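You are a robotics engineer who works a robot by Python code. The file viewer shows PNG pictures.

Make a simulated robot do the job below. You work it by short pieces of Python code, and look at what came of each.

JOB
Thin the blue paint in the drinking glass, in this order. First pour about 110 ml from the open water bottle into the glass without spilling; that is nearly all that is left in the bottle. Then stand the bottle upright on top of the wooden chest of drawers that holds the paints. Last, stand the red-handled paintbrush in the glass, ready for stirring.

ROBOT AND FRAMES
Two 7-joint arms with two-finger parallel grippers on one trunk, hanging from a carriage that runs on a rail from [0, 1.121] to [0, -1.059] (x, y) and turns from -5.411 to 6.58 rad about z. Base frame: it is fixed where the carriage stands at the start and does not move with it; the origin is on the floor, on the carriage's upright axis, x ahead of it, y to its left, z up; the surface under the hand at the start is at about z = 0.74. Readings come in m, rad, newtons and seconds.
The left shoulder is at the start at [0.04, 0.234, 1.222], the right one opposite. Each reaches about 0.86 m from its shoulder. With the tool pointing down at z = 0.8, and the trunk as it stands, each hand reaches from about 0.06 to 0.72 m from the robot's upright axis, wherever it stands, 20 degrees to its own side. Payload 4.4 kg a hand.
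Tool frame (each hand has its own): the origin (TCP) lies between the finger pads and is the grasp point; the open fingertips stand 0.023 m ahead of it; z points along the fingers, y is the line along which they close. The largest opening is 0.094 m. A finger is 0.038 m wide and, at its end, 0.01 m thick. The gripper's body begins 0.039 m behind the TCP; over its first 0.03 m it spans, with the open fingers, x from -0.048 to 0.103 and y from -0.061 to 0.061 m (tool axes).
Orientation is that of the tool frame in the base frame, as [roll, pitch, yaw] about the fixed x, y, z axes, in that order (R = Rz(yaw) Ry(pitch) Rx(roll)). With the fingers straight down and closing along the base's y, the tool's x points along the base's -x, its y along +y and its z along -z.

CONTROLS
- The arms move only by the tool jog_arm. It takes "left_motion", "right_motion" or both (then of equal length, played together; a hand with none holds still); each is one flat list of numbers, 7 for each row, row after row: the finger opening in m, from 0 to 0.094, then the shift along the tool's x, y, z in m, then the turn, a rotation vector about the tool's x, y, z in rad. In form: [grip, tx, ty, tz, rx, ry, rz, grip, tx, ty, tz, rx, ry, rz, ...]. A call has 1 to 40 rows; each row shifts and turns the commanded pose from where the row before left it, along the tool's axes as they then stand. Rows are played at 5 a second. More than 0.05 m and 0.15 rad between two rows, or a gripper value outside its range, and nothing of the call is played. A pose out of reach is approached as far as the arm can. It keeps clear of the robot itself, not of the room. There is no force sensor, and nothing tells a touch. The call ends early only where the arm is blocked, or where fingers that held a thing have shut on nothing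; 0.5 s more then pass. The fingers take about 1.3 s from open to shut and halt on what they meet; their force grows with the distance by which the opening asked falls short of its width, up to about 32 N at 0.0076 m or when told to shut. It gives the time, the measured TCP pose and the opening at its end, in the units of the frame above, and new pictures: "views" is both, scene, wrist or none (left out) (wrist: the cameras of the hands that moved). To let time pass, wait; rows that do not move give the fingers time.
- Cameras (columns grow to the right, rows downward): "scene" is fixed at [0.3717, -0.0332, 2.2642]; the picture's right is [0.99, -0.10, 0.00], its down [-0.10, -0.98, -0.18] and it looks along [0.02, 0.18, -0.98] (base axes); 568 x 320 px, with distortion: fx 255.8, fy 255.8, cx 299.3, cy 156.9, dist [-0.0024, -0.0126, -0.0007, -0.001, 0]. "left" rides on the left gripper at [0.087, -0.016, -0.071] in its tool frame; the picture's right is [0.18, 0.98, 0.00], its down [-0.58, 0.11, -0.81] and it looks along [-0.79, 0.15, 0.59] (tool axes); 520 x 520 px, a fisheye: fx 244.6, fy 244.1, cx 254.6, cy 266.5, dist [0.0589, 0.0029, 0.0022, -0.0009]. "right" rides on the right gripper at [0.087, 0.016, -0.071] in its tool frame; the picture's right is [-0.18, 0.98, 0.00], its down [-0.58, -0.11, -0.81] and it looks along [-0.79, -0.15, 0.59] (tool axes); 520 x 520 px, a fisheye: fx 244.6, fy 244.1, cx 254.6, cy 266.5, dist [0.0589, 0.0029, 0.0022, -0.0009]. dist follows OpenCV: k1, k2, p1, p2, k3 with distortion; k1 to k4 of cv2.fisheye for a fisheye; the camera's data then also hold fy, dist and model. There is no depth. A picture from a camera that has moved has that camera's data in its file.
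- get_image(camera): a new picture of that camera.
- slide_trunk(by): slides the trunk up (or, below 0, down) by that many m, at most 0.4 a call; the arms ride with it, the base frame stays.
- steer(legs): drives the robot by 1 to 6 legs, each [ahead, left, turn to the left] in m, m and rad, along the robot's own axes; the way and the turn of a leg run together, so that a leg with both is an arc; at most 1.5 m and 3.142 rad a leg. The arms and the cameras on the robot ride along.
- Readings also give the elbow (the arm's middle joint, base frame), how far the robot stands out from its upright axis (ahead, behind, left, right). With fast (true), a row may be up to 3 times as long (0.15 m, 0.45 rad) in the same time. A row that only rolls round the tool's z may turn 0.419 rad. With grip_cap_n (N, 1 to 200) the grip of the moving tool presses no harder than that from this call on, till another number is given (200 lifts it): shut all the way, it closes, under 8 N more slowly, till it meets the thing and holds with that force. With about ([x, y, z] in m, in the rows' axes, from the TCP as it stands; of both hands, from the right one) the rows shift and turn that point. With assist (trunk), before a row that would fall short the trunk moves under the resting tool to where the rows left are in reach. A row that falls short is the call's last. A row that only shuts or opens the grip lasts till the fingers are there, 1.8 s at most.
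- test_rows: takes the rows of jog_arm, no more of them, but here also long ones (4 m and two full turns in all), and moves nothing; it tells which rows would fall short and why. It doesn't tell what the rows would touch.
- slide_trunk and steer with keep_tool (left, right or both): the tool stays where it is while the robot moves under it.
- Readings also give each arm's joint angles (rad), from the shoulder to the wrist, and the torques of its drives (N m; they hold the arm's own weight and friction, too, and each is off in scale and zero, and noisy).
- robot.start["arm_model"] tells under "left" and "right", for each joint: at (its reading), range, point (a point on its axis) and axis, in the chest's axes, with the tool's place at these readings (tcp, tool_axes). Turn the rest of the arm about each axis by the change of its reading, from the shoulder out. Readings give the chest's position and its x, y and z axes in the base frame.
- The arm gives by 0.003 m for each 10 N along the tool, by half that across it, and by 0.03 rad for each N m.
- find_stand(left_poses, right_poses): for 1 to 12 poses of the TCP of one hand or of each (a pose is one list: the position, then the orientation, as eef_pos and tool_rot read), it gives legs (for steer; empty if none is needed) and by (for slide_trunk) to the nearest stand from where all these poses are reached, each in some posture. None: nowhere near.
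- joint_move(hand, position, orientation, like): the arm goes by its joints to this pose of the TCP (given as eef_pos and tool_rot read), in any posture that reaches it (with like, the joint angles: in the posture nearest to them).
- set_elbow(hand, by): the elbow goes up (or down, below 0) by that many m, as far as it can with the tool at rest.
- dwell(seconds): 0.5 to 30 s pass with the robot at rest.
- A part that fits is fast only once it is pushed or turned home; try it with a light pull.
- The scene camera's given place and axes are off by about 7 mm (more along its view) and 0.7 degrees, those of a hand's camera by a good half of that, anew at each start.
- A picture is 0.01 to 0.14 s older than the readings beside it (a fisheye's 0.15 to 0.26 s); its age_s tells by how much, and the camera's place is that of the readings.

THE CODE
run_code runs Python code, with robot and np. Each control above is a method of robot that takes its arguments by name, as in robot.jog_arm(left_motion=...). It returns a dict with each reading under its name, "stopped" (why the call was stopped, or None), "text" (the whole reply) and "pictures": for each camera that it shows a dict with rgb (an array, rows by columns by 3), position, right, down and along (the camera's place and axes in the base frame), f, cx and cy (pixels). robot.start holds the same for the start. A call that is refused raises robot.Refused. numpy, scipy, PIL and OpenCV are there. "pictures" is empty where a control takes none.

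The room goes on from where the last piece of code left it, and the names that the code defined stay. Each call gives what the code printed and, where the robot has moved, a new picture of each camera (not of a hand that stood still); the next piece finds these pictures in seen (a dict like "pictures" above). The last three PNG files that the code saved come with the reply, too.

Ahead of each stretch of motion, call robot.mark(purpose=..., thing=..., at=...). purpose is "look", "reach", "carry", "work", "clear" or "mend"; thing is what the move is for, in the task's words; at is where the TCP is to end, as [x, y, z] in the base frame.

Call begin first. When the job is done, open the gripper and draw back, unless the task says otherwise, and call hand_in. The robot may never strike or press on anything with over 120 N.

Request:
begin()

```text
The code runs in /workdir/runs/start0.
clock: 0.0
left_eef_pos: [0.3156, 0.4101, 1.1987]
left_tool_rot: [-3.141, 0.0, 3.141]
left_width: 0.0942
left_joint angles: [0.895, 1.464, -0.374, 2.271, 1.874, -2.011, 0.834]
left_joint torques: [7.29, 9.44, 7.25, -2.07, 0.01, 0.0, 0.0]
left_elbow: [0.0995, 0.6063, 1.2135]
right_eef_pos: [0.5119, 0.0711, 1.2727]
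right_tool_rot: [-3.14, 0.0, -3.14]
right_width: 0.0941
right_joint angles: [1.798, 0.023, -1.265, 1.269, -1.436, 1.93, -1.836]
right_joint torques: [23.55, 1.93, 7.32, 0.12, -0.33, -0.17, 0.31]
right_elbow: [0.4013, -0.2144, 1.3165]
trunk travel left (down, up): [-0.359, 0.411]
robot x, y, heading: [0.0013, 0.0004, 0.006]
stands out: [0.561, 0.094, 0.68, 0.3]
chest position: [-0.0005, -0.0002, 1.2221]
chest axes: [[1.0, 0.0, 0.0], [0.0, 1.0, 0.0], [0.0, 0.0, 1.0]]
at 0 s; pictures: scene, right, left
```

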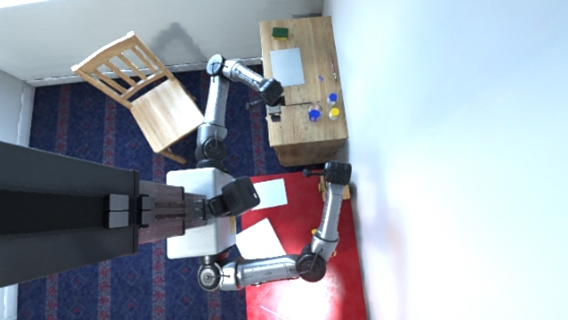

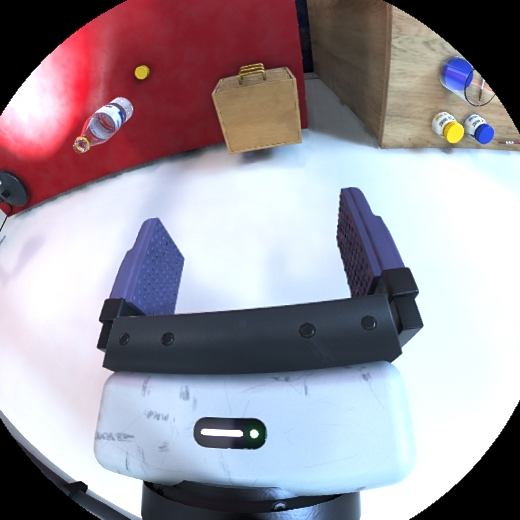

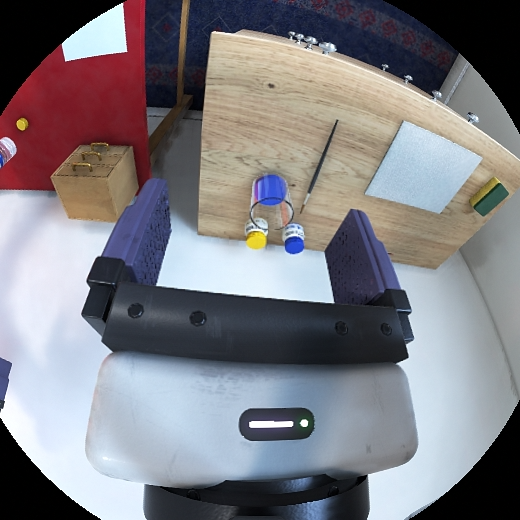

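```python
import numpy as np, cv2
from PIL import Image
S=robot.start
print(S.keys())
for k,v in S['pictures'].items():
    print(k,{a:(b if a!='rgb' else b.shape) for a,b in v.items()})
print(S['arm_model'])
def up(pic,box,s,name):
    im=Image.fromarray(pic['rgb']).crop(box)
    im=im.resize((im.width*s,im.height*s),Image.BICUBIC); im.save(name)
up(S['pictures']['scene'],(200,0,400,320),4,'a.png')
up(S['pictures']['left'],(0,0,520,300),3,'b.png')
up(S['pictures']['right'],(0,0,520,300),3,'c.png')
```

```text
dict_keys(['stopped', 'text', 'clock', 'left_eef_pos', 'left_tool_rot', 'left_width', 'left_joint angles', 'left_joint torques', 'left_elbow', 'right_eef_pos', 'right_tool_rot', 'right_width', 'right_joint angles', 'right_joint torques', 'right_elbow', 'trunk travel left (down, up)', 'robot x, y, heading', 'stands out', 'chest position', 'chest axes', 'pictures', 'arm_model'])
scene {'position': array([ 0.3717, -0.0332,  2.2642]), 'right': array([ 0.9946, -0.1036,  0.    ]), 'down': array([-0.1018, -0.9778, -0.183 ]), 'along': array([ 0.019 ,  0.1821, -0.9831]), 'f': 255.8, 'cx': 299.3, 'cy': 156.9, 'fy': 255.8, 'dist': array([-0.0024, -0.0126, -0.0007, -0.001 ,  0.    ]), 'model': 'radial', 'age_s': 0.019, 'rgb': (320, 568, 3)}
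right {'position': array([0.4251, 0.0877, 1.3442]), 'right': array([ 1.846e-01,  9.828e-01, -3.000e-04]), 'down': array([ 0.5812, -0.1089,  0.8065]), 'along': array([ 0.7925, -0.1491, -0.5914]), 'f': 244.6, 'cx': 254.6, 'cy': 266.5, 'fy': 244.1, 'dist': array([ 0.0589,  0.0029,  0.0022, -0.0009]), 'model': 'fisheye', 'age_s': 0.177, 'rgb': (520, 520, 3)}
left {'position': array([0.2282, 0.3933, 1.2691]), 'right': array([-0.1832,  0.9831,  0.001 ]), 'down': array([0.5815, 0.1076, 0.8064]), 'along': array([ 0.7926,  0.1483, -0.5914]), 'f': 244.6, 'cx': 254.6, 'cy': 266.5, 'fy': 244.1, 'dist': array([ 0.0589,  0.0029,  0.0022, -0.0009]), 'model': 'fisheye', 'age_s': 0.209, 'rgb': (520, 520, 3)}
{'left': {'at': [0.89518, 1.46363, -0.37367, 2.27032, 1.87413, -2.0101, 0.83357], 'range': [[-1.15192, 2.96706], [-0.40143, 2.56563], [-2.56563, 2.56563], [0.03491, 2.51327], [-2.86234, 2.86234], [-2.00713, 2.00713], [-3.00197, 3.00197]], 'point': [[0.04, 0.1614, 0.0], [0.04, 0.2343, 0.0], [0.0494, 0.3461, -0.0075], [0.0983, 0.6055, -0.0094], [0.1811, 0.5587, 0.0433], [0.3158, 0.4104, 0.1375], [0.3158, 0.4104, 0.0825]], 'axis': [[0.0, -1.0, 0.0], [0.6253, 0.0, 0.7804], [-0.0835, -0.9943, 0.0669], [0.494, -0.0996, -0.8637], [-0.6084, 0.6701, -0.4253], [-0.7404, -0.6722, 0.0], [0.0, 0.0, 1.0]], 'slides': [False, False, False, False, False, False, False], 'tcp': [0.3158, 0.4104, -0.0245], 'tool_axes': [[-1.0, 0.0, 0.0], [0.0, 1.0, 0.0], [0.0, 0.0, -1.0]]}, 'right': {'at': [1.79769, 0.02321, -1.26467, 1.2692, -1.43553, 1.93033, -1.83591], 'range': [[-1.15192, 2.96706], [-0.40143, 2.56563], [-2.56563, 2.56563], [0.03491, 2.51327], [-2.86234, 2.86234], [-2.00713, 2.00713], [-3.00197, 3.00197]], 'point': [[0.04, -0.1614, 0.0], [0.04, -0.2344, 0.0], [0.1494, -0.237, 0.0253], [0.4034, -0.2132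, 0.0936], [0.4584, -0.1287, 0.1342], [0.5127, 0.0713, 0.2121], [0.5127, 0.0713, 0.1571]], 'axis': [[0.0, -1.0, 0.0], [0.225, 0.0, -0.9744], [0.9741, -0.0232, 0.2249], [-0.2213, -0.3013, 0.9275], [0.2451, 0.9034, 0.3519], [-0.9651, 0.2619, 0.0001], [-0.0001, 0.0, -1.0]], 'slides': [False, False, False, False, False, False, False], 'tcp': [0.5126, 0.0713, 0.0501], 'tool_axes': [[-1.0, -0.0002, 0.0001], [-0.0002, 1.0, 0.0], [-0.0001, 0.0, -1.0]]}}
at 0 s; pictures: a.png, b.png, c.png
```

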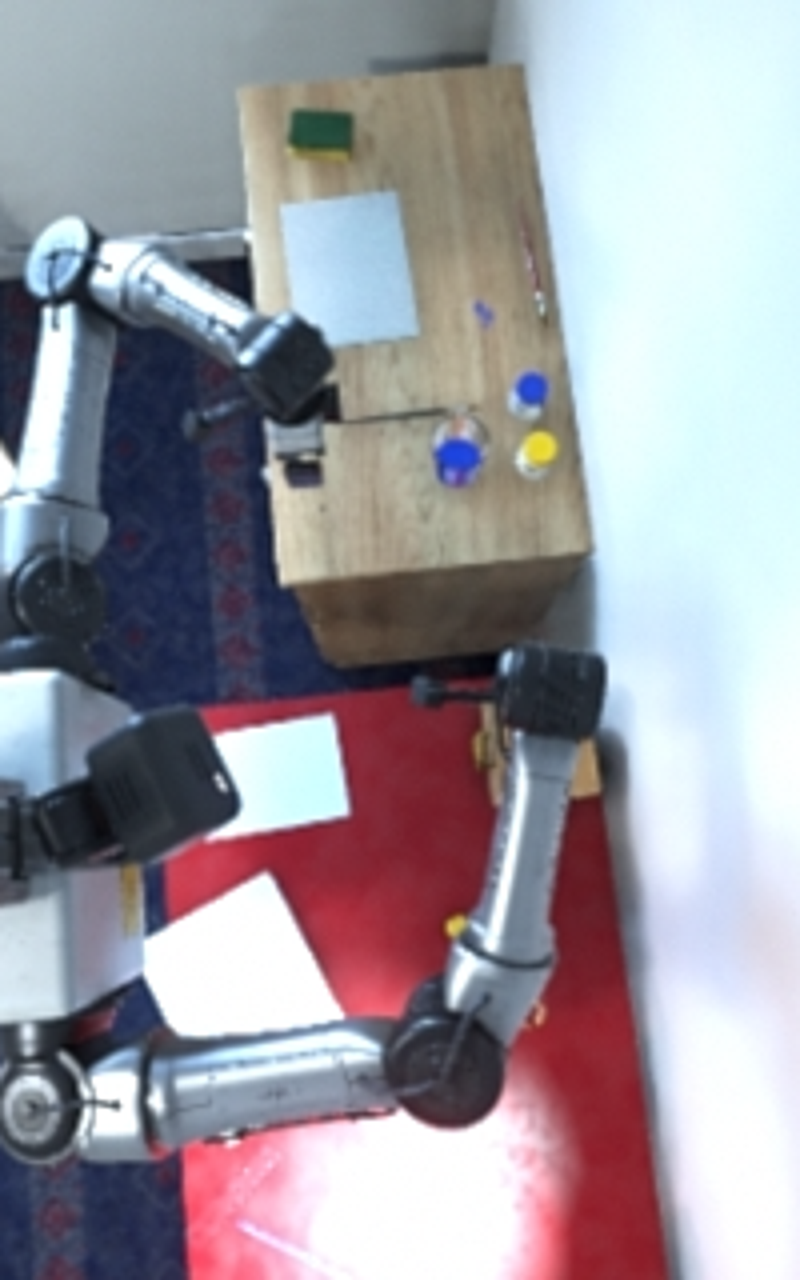

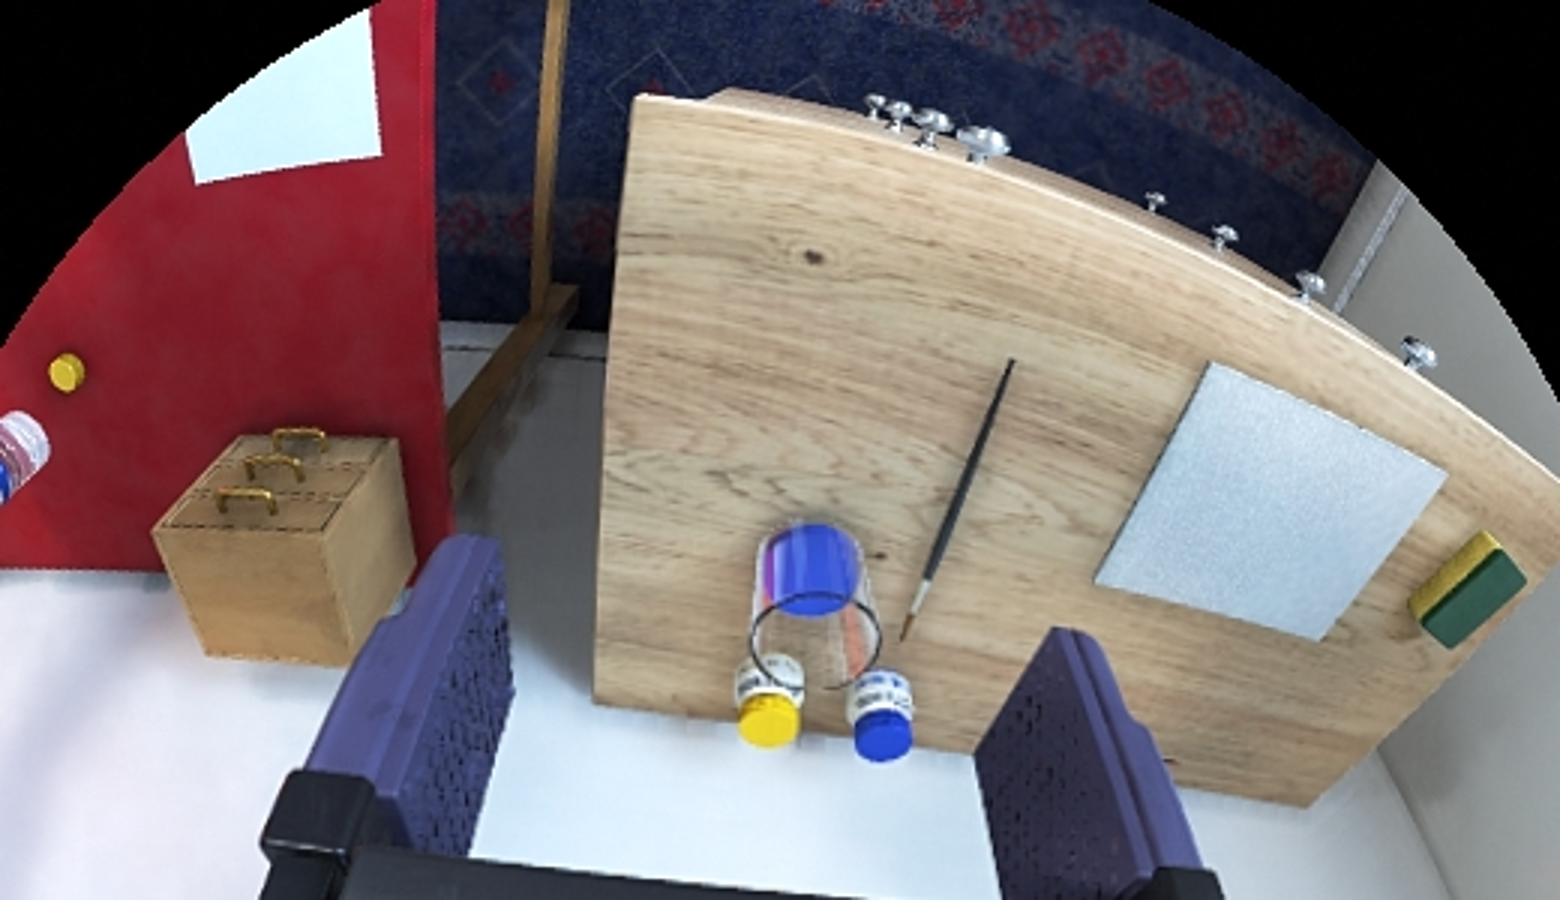

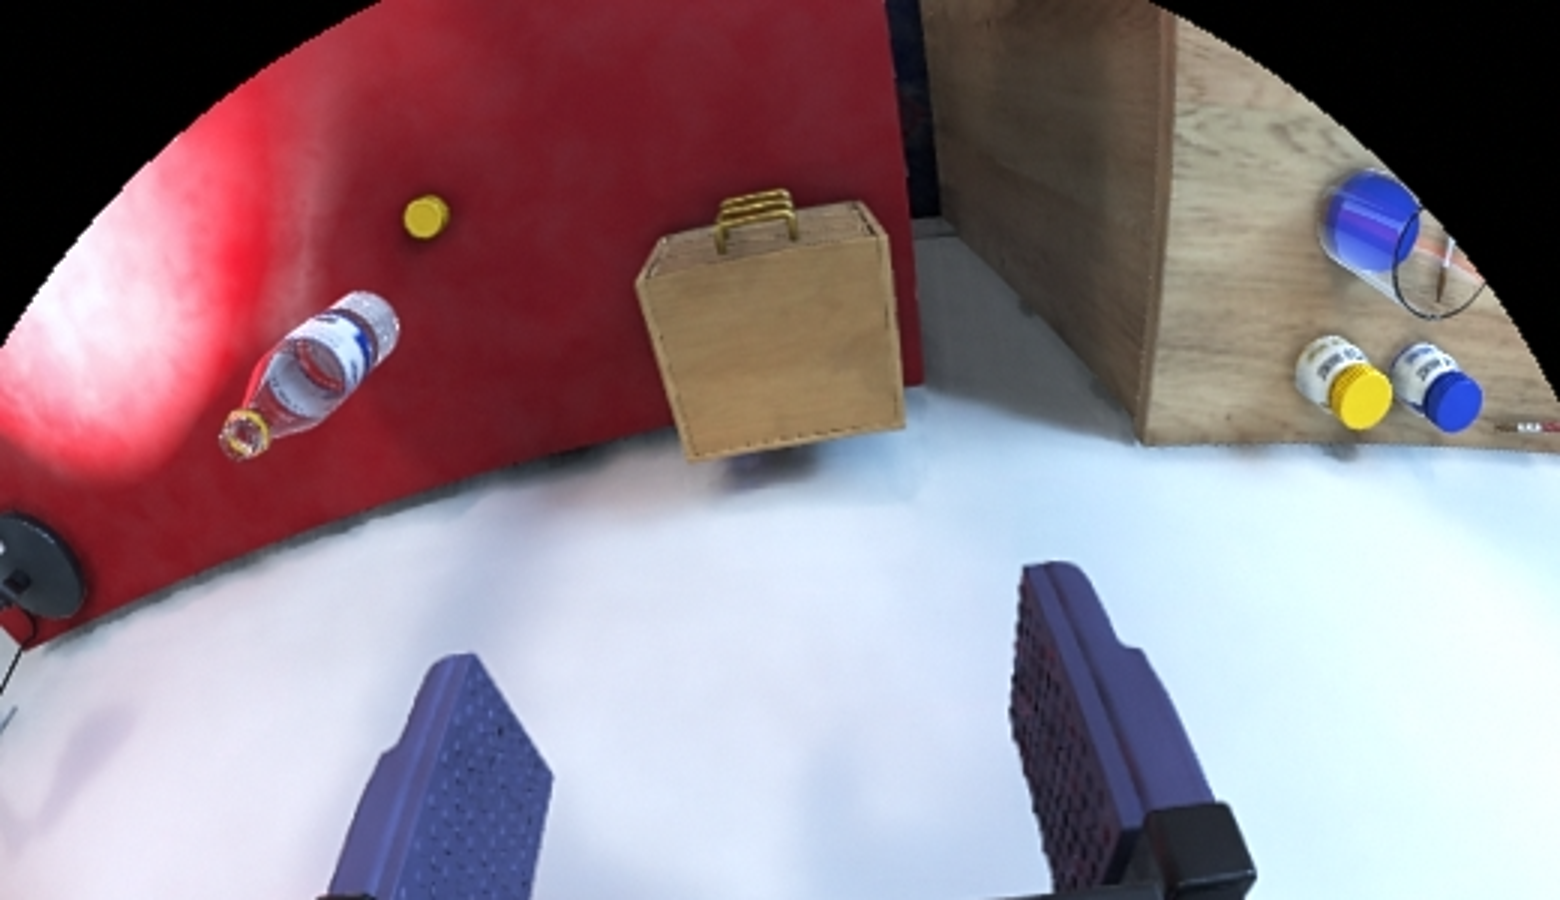

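```python
from scipy.spatial.transform import Rotation as Rot
def KD(p):
    return np.array([[p['f'],0,p['cx']],[0,p['fy'],p['cy']],[0,0,1.]]), np.array(p['dist'],float)
def Rc(p): return np.stack([p['right'],p['down'],p['along']],1)
def ray(p,uv):
    K,D=KD(p); pt=np.array(uv,float).reshape(1,1,2)
    if p['model']=='fisheye':
        x=(uv[0]-p['cx'])/p['f']; y=(uv[1]-p['cy'])/p['fy']; td=np.hypot(x,y); t=td
        for i in range(20):
            f=t*(1+D[0]*t**2+D[1]*t**4+D[2]*t**6+D[3]*t**8)-td
            df=1+3*D[0]*t**2+5*D[1]*t**4+7*D[2]*t**6+9*D[3]*t**8
            t-=f/df
        d=np.array([np.sin(t)*x/td,np.sin(t)*y/td,np.cos(t)])
    else:
        n=cv2.undistortPoints(pt,K,D).ravel(); d=np.array([n[0],n[1],1.])
    d=Rc(p)@d; return np.array(p['position']),d/np.linalg.norm(d)
def proj(p,X):
    K,D=KD(p); X=np.atleast_2d(np.array(X,float)); c=(X-p['position'])@Rc(p)
    if p['model']=='fisheye':
        r=np.hypot(c[:,0],c[:,1]); t=np.arctan2(r,c[:,2]); td=t*(1+D[0]*t**2+D[1]*t**4+D[2]*t**6+D[3]*t**8)
        return np.stack([p['cx']+p['f']*td*c[:,0]/r,p['cy']+p['fy']*td*c[:,1]/r],1)
    return cv2.projectPoints(c,np.zeros(3),np.zeros(3),K,D)[0].reshape(-1,2)
def tri(obs):
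    A=np.zeros((3,3));b=np.zeros(3)
    for p,uv in obs:
        o,d=ray(p,uv); M=np.eye(3)-np.outer(d,d); A+=M;b+=M@o
    X=np.linalg.solve(A,b)
    return X,[np.round(proj(p,X)[0]-uv,1) for p,uv in obs]
def onz(p,uv,z):
    o,d=ray(p,uv); return o+d*(z-o[2])/d[2]
def crop(pic,box,s,name,grid=10,pts=None):
    from PIL import ImageDraw
    im=Image.fromarray(pic['rgb']).crop(box)
    im=im.resize((im.width*s,im.height*s),Image.BICUBIC); d=ImageDraw.Draw(im)
    if grid:
        for x in range((box[0]//grid+1)*grid,box[2],grid):
            X=(x-box[0]+.5)*s; d.line([X,0,X,8],fill=(0,255,0)); d.text((X+2,8),str(x),fill=(0,255,0))
            for y in range((box[1]//grid+1)*grid,box[3],grid):
                Y=(y-box[1]+.5)*s; d.point([(X,Y),(X+1,Y),(X,Y+1),(X+1,Y+1)],fill=(0,255,0))
        for y in range((box[1]//grid+1)*grid,box[3],grid):
            Y=(y-box[1]+.5)*s; d.line([0,Y,8,Y],fill=(0,255,0)); d.text((10,Y-5),str(y),fill=(0,255,0))
    if pts is not None:
        for u,v in pts:
            X=(u-box[0]+.5)*s;Y=(v-box[1]+.5)*s; d.ellipse([X-1.5,Y-1.5,X+1.5,Y+1.5],fill=(255,0,255))
    im.save(name)
P0=S['pictures']; sc,L0,R0=P0['scene'],P0['left'],P0['right']
def c3(u,v): return ((u+.5)/3-.5,(v+.5)/3-.5)
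def c4(u,v): return (200+(u+.5)/4-.5,(v+.5)/4-.5)
print('yellow lid',tri([(sc,c4(540,446)),(L0,c3(768,722)),(R0,c3(1364,401))]))
print('yellow lid LR',tri([(L0,c3(768,722)),(R0,c3(1364,401))]))
print('blue lid',tri([(sc,c4(532,386)),(L0,c3(884,738)),(R0,c3(1457,406))]))
print('chest back corner',tri([(sc,c4(592,551)),(L0,c3(594,703)),(R0,c3(1142,444))]))
print('chest front corner',tri([(sc,c4(280,585)),(L0,c3(636,95))]))
print('chest far back corner',tri([(sc,c4(523,66)),(L0,c3(1309,807))]))
print('cap',tri([(sc,c4(458,926)),(L0,c3(64,373)),(R0,c3(424,219))]))
print('mini chest corner',tri([(L0,c3(207,656)),(R0,c3(688,462))]))
print('mini chest corner',tri([(L0,c3(152,531)),(R0,c3(637,282))]))
crop(R0,(60,80,150,170),10,'a.png')
crop(L0,(230,160,320,260),10,'b.png')
crop(R0,(420,40,520,160),9,'c.png')
```

```text
yellow lid (array([0.626682  , 0.46536091, 0.90138146]), [array([ 0.6, -1.3]), array([-2.2,  0.6]), array([-0.8, -3.4])])
yellow lid LR (array([0.63532062, 0.47320199, 0.89407885]), [array([0.5, 1.2]), array([-0.9, -1.2])])
blue lid (array([0.62578367, 0.55470106, 0.90287467]), [array([ 0.5, -1.2]), array([-2.4,  0.5]), array([-0.3, -3. ])])
chest back corner (array([0.69466496, 0.32524335, 0.8375819 ]), [array([ 0.9, -1.7]), array([-2.6, -0.2]), array([-1.1, -3. ])])
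chest front corner (array([0.24087896, 0.32504576, 0.79649463]), [array([ 1.3, -0.6]), array([-1.1, -4.7])])
chest far back corner (array([0.68167853, 1.10138484, 0.85701185]), [array([-0.6, -0.7]), array([-1.6,  0.1])])
cap (array([ 0.45141014, -0.19252183,  0.71603743]), [array([ 1.5, -0.5]), array([-0.2, -0.8]), array([-1.8, -2.4])])
mini chest corner (array([ 0.66155626, -0.01432387,  0.85812861]), [array([0.5, 0.7]), array([-0.8, -0.8])])
mini chest corner (array([ 0.52814271, -0.01296859,  0.8594131 ]), [array([0.5, 0.6]), array([-0.7, -0.6])])
at 0 s; pictures: a.png, b.png, c.png
```

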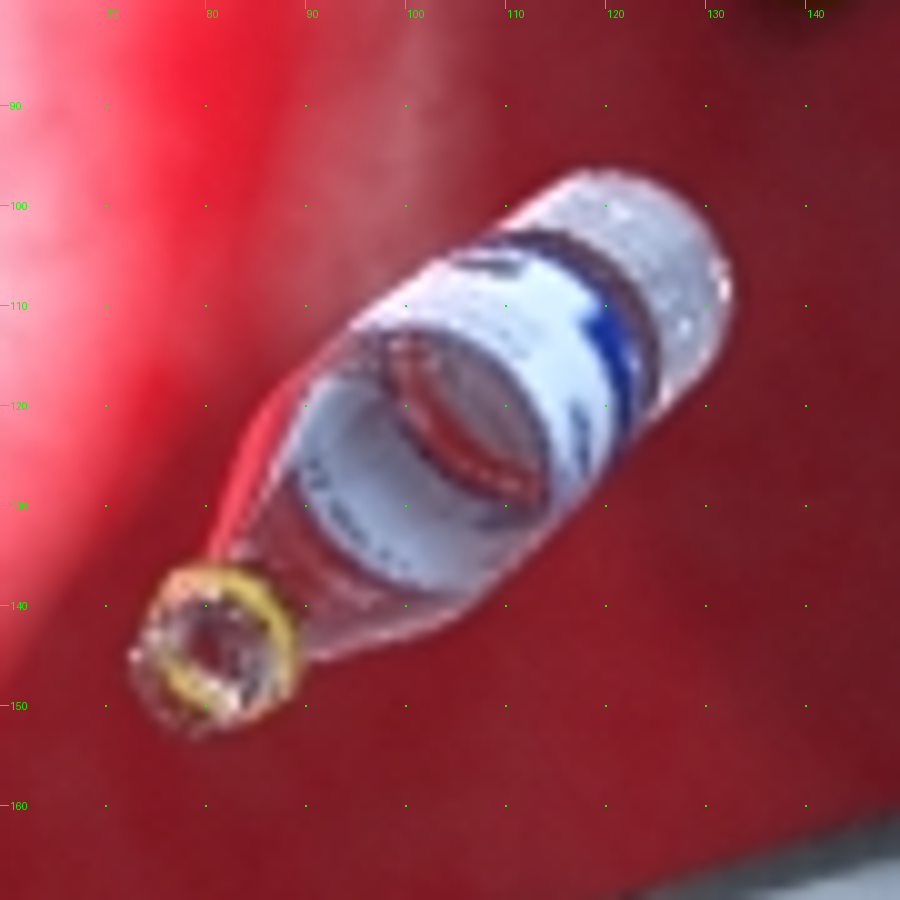

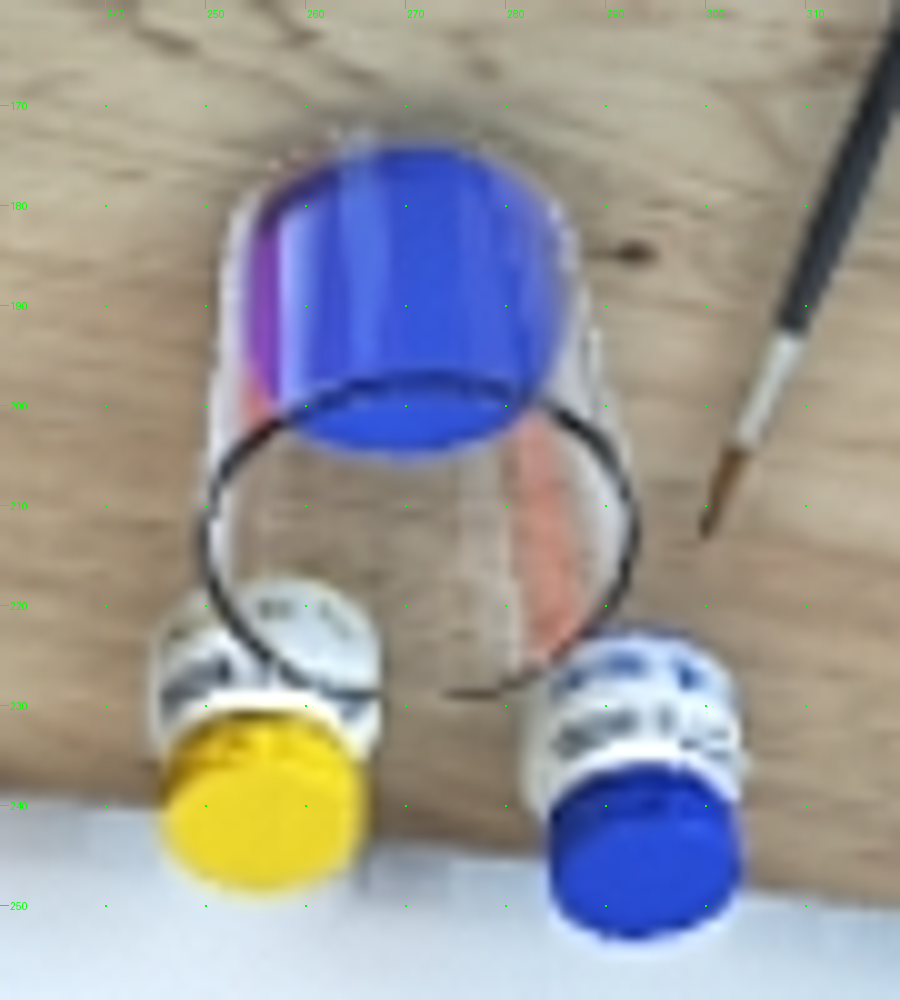

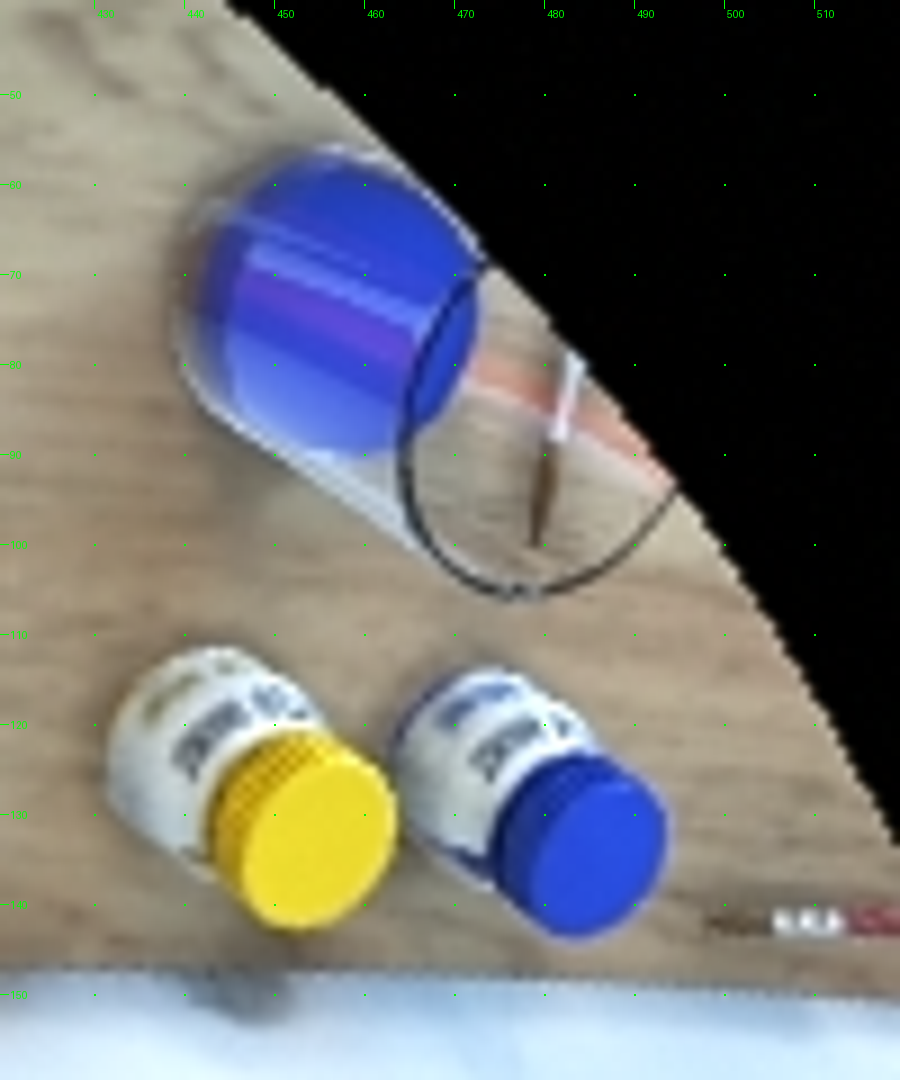

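```python
crop(sc,(250,5,360,95),12,'a.png')
crop(sc,(250,75,360,175),12,'b.png')
crop(sc,(230,160,380,320),8,'c.png')
```

```text
at 0 s; pictures: a.png, b.png, c.png
```

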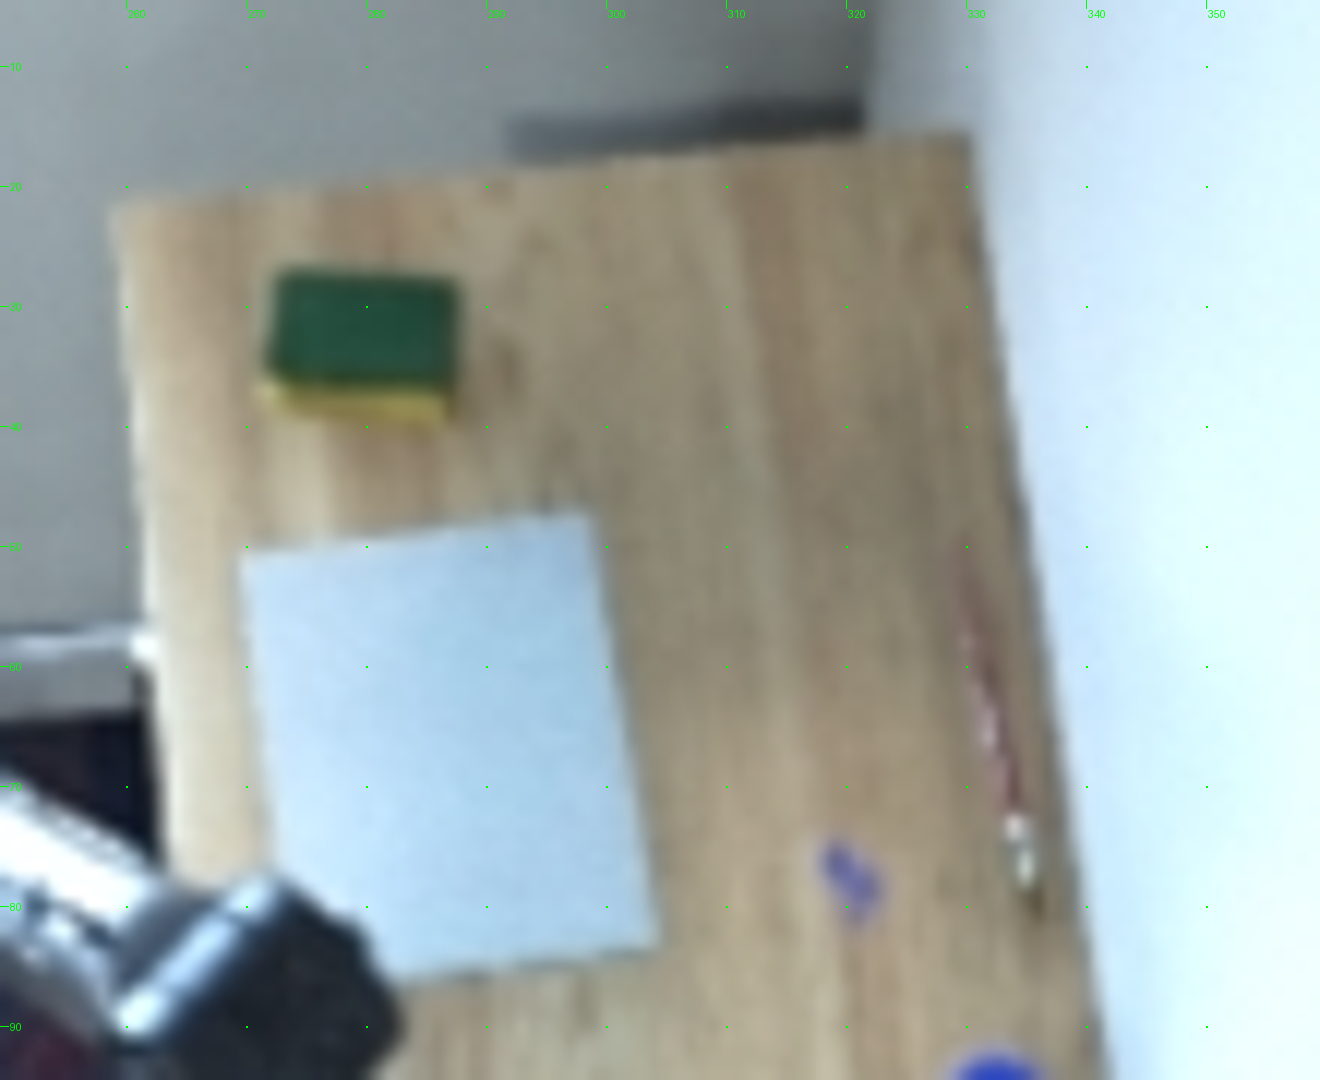

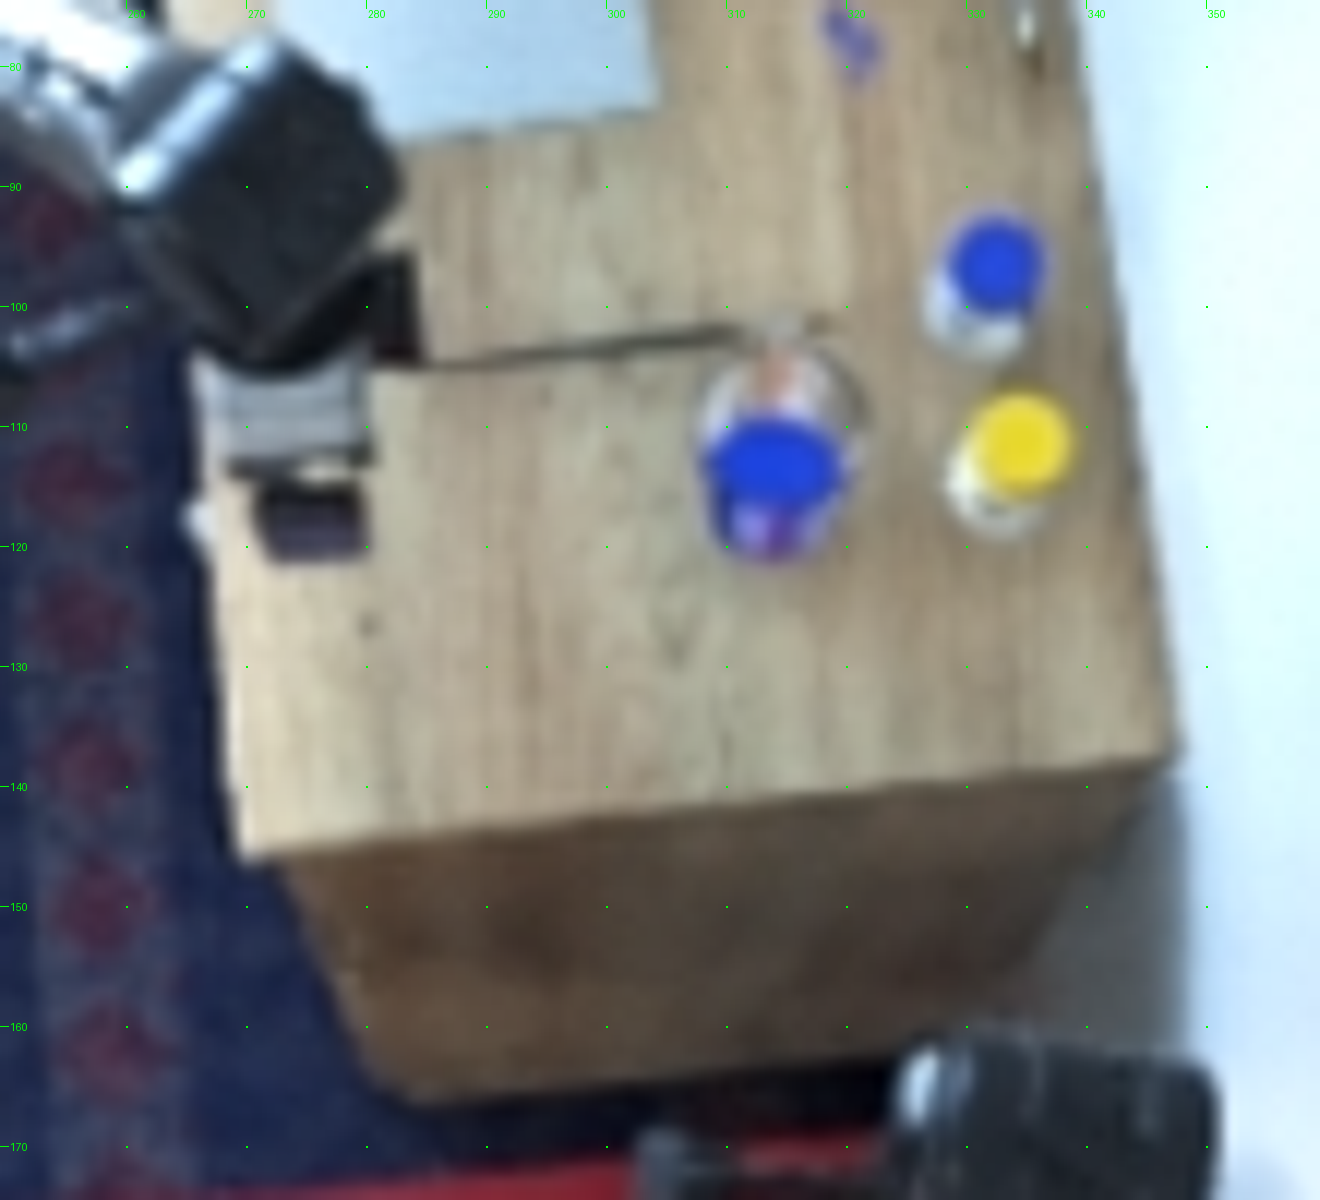

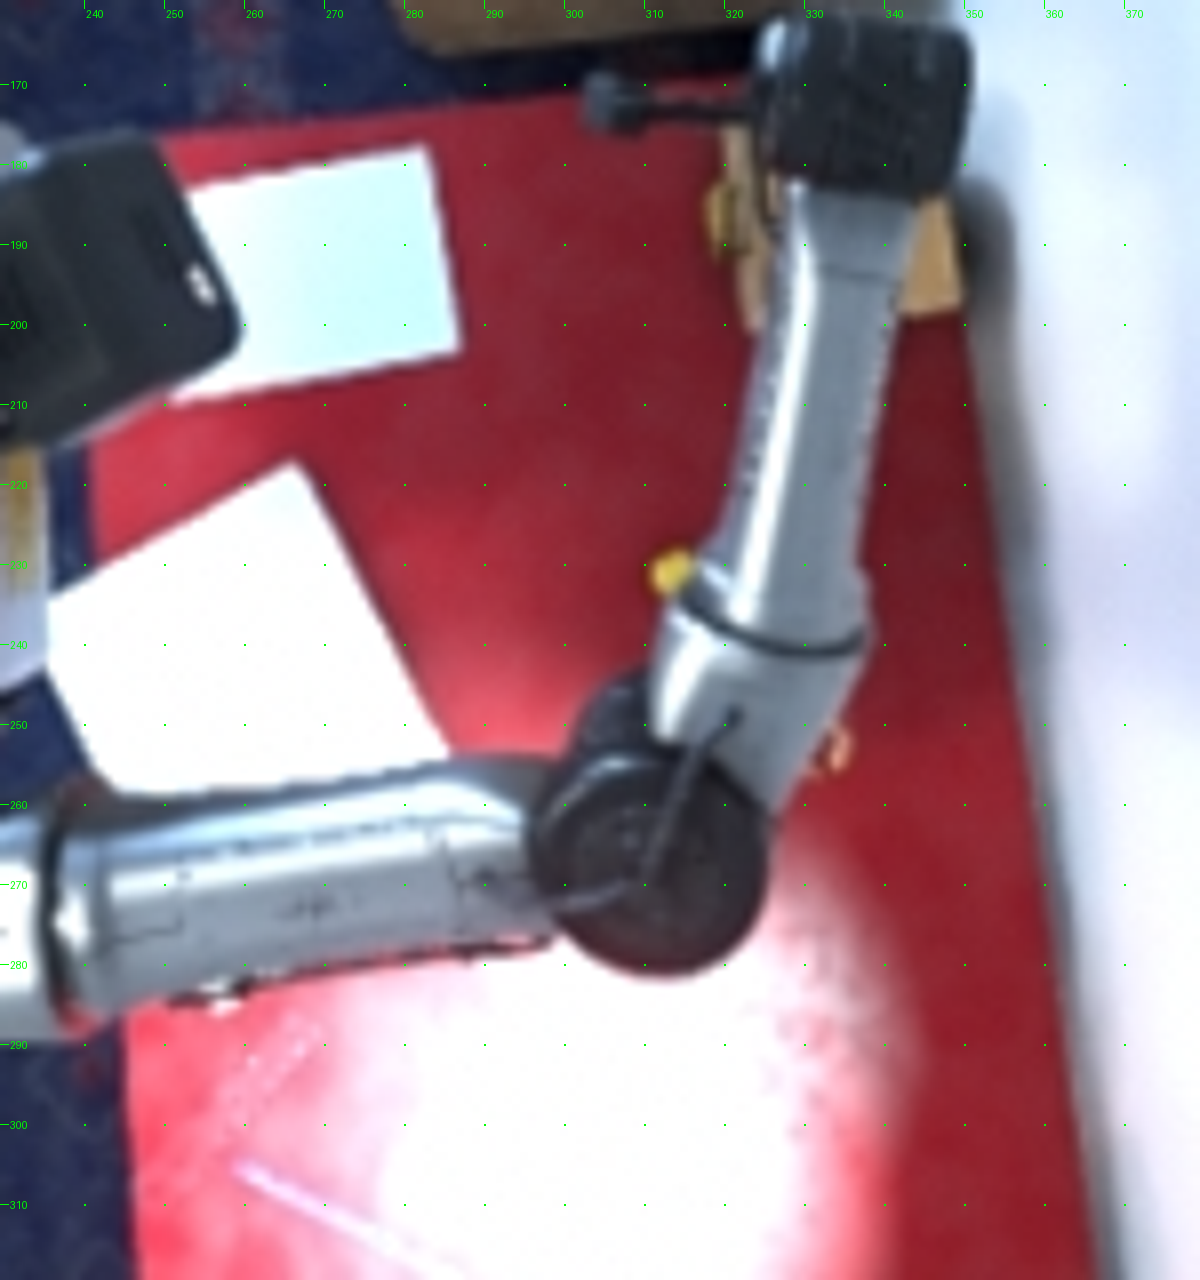

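```python
crop(L0,(0,0,220,250),6,'a.png')
crop(L0,(290,100,520,280),6,'b.png')
crop(R0,(120,40,400,170),5,'c.png')
```

```text
at 0 s; pictures: a.png, b.png, c.png
```

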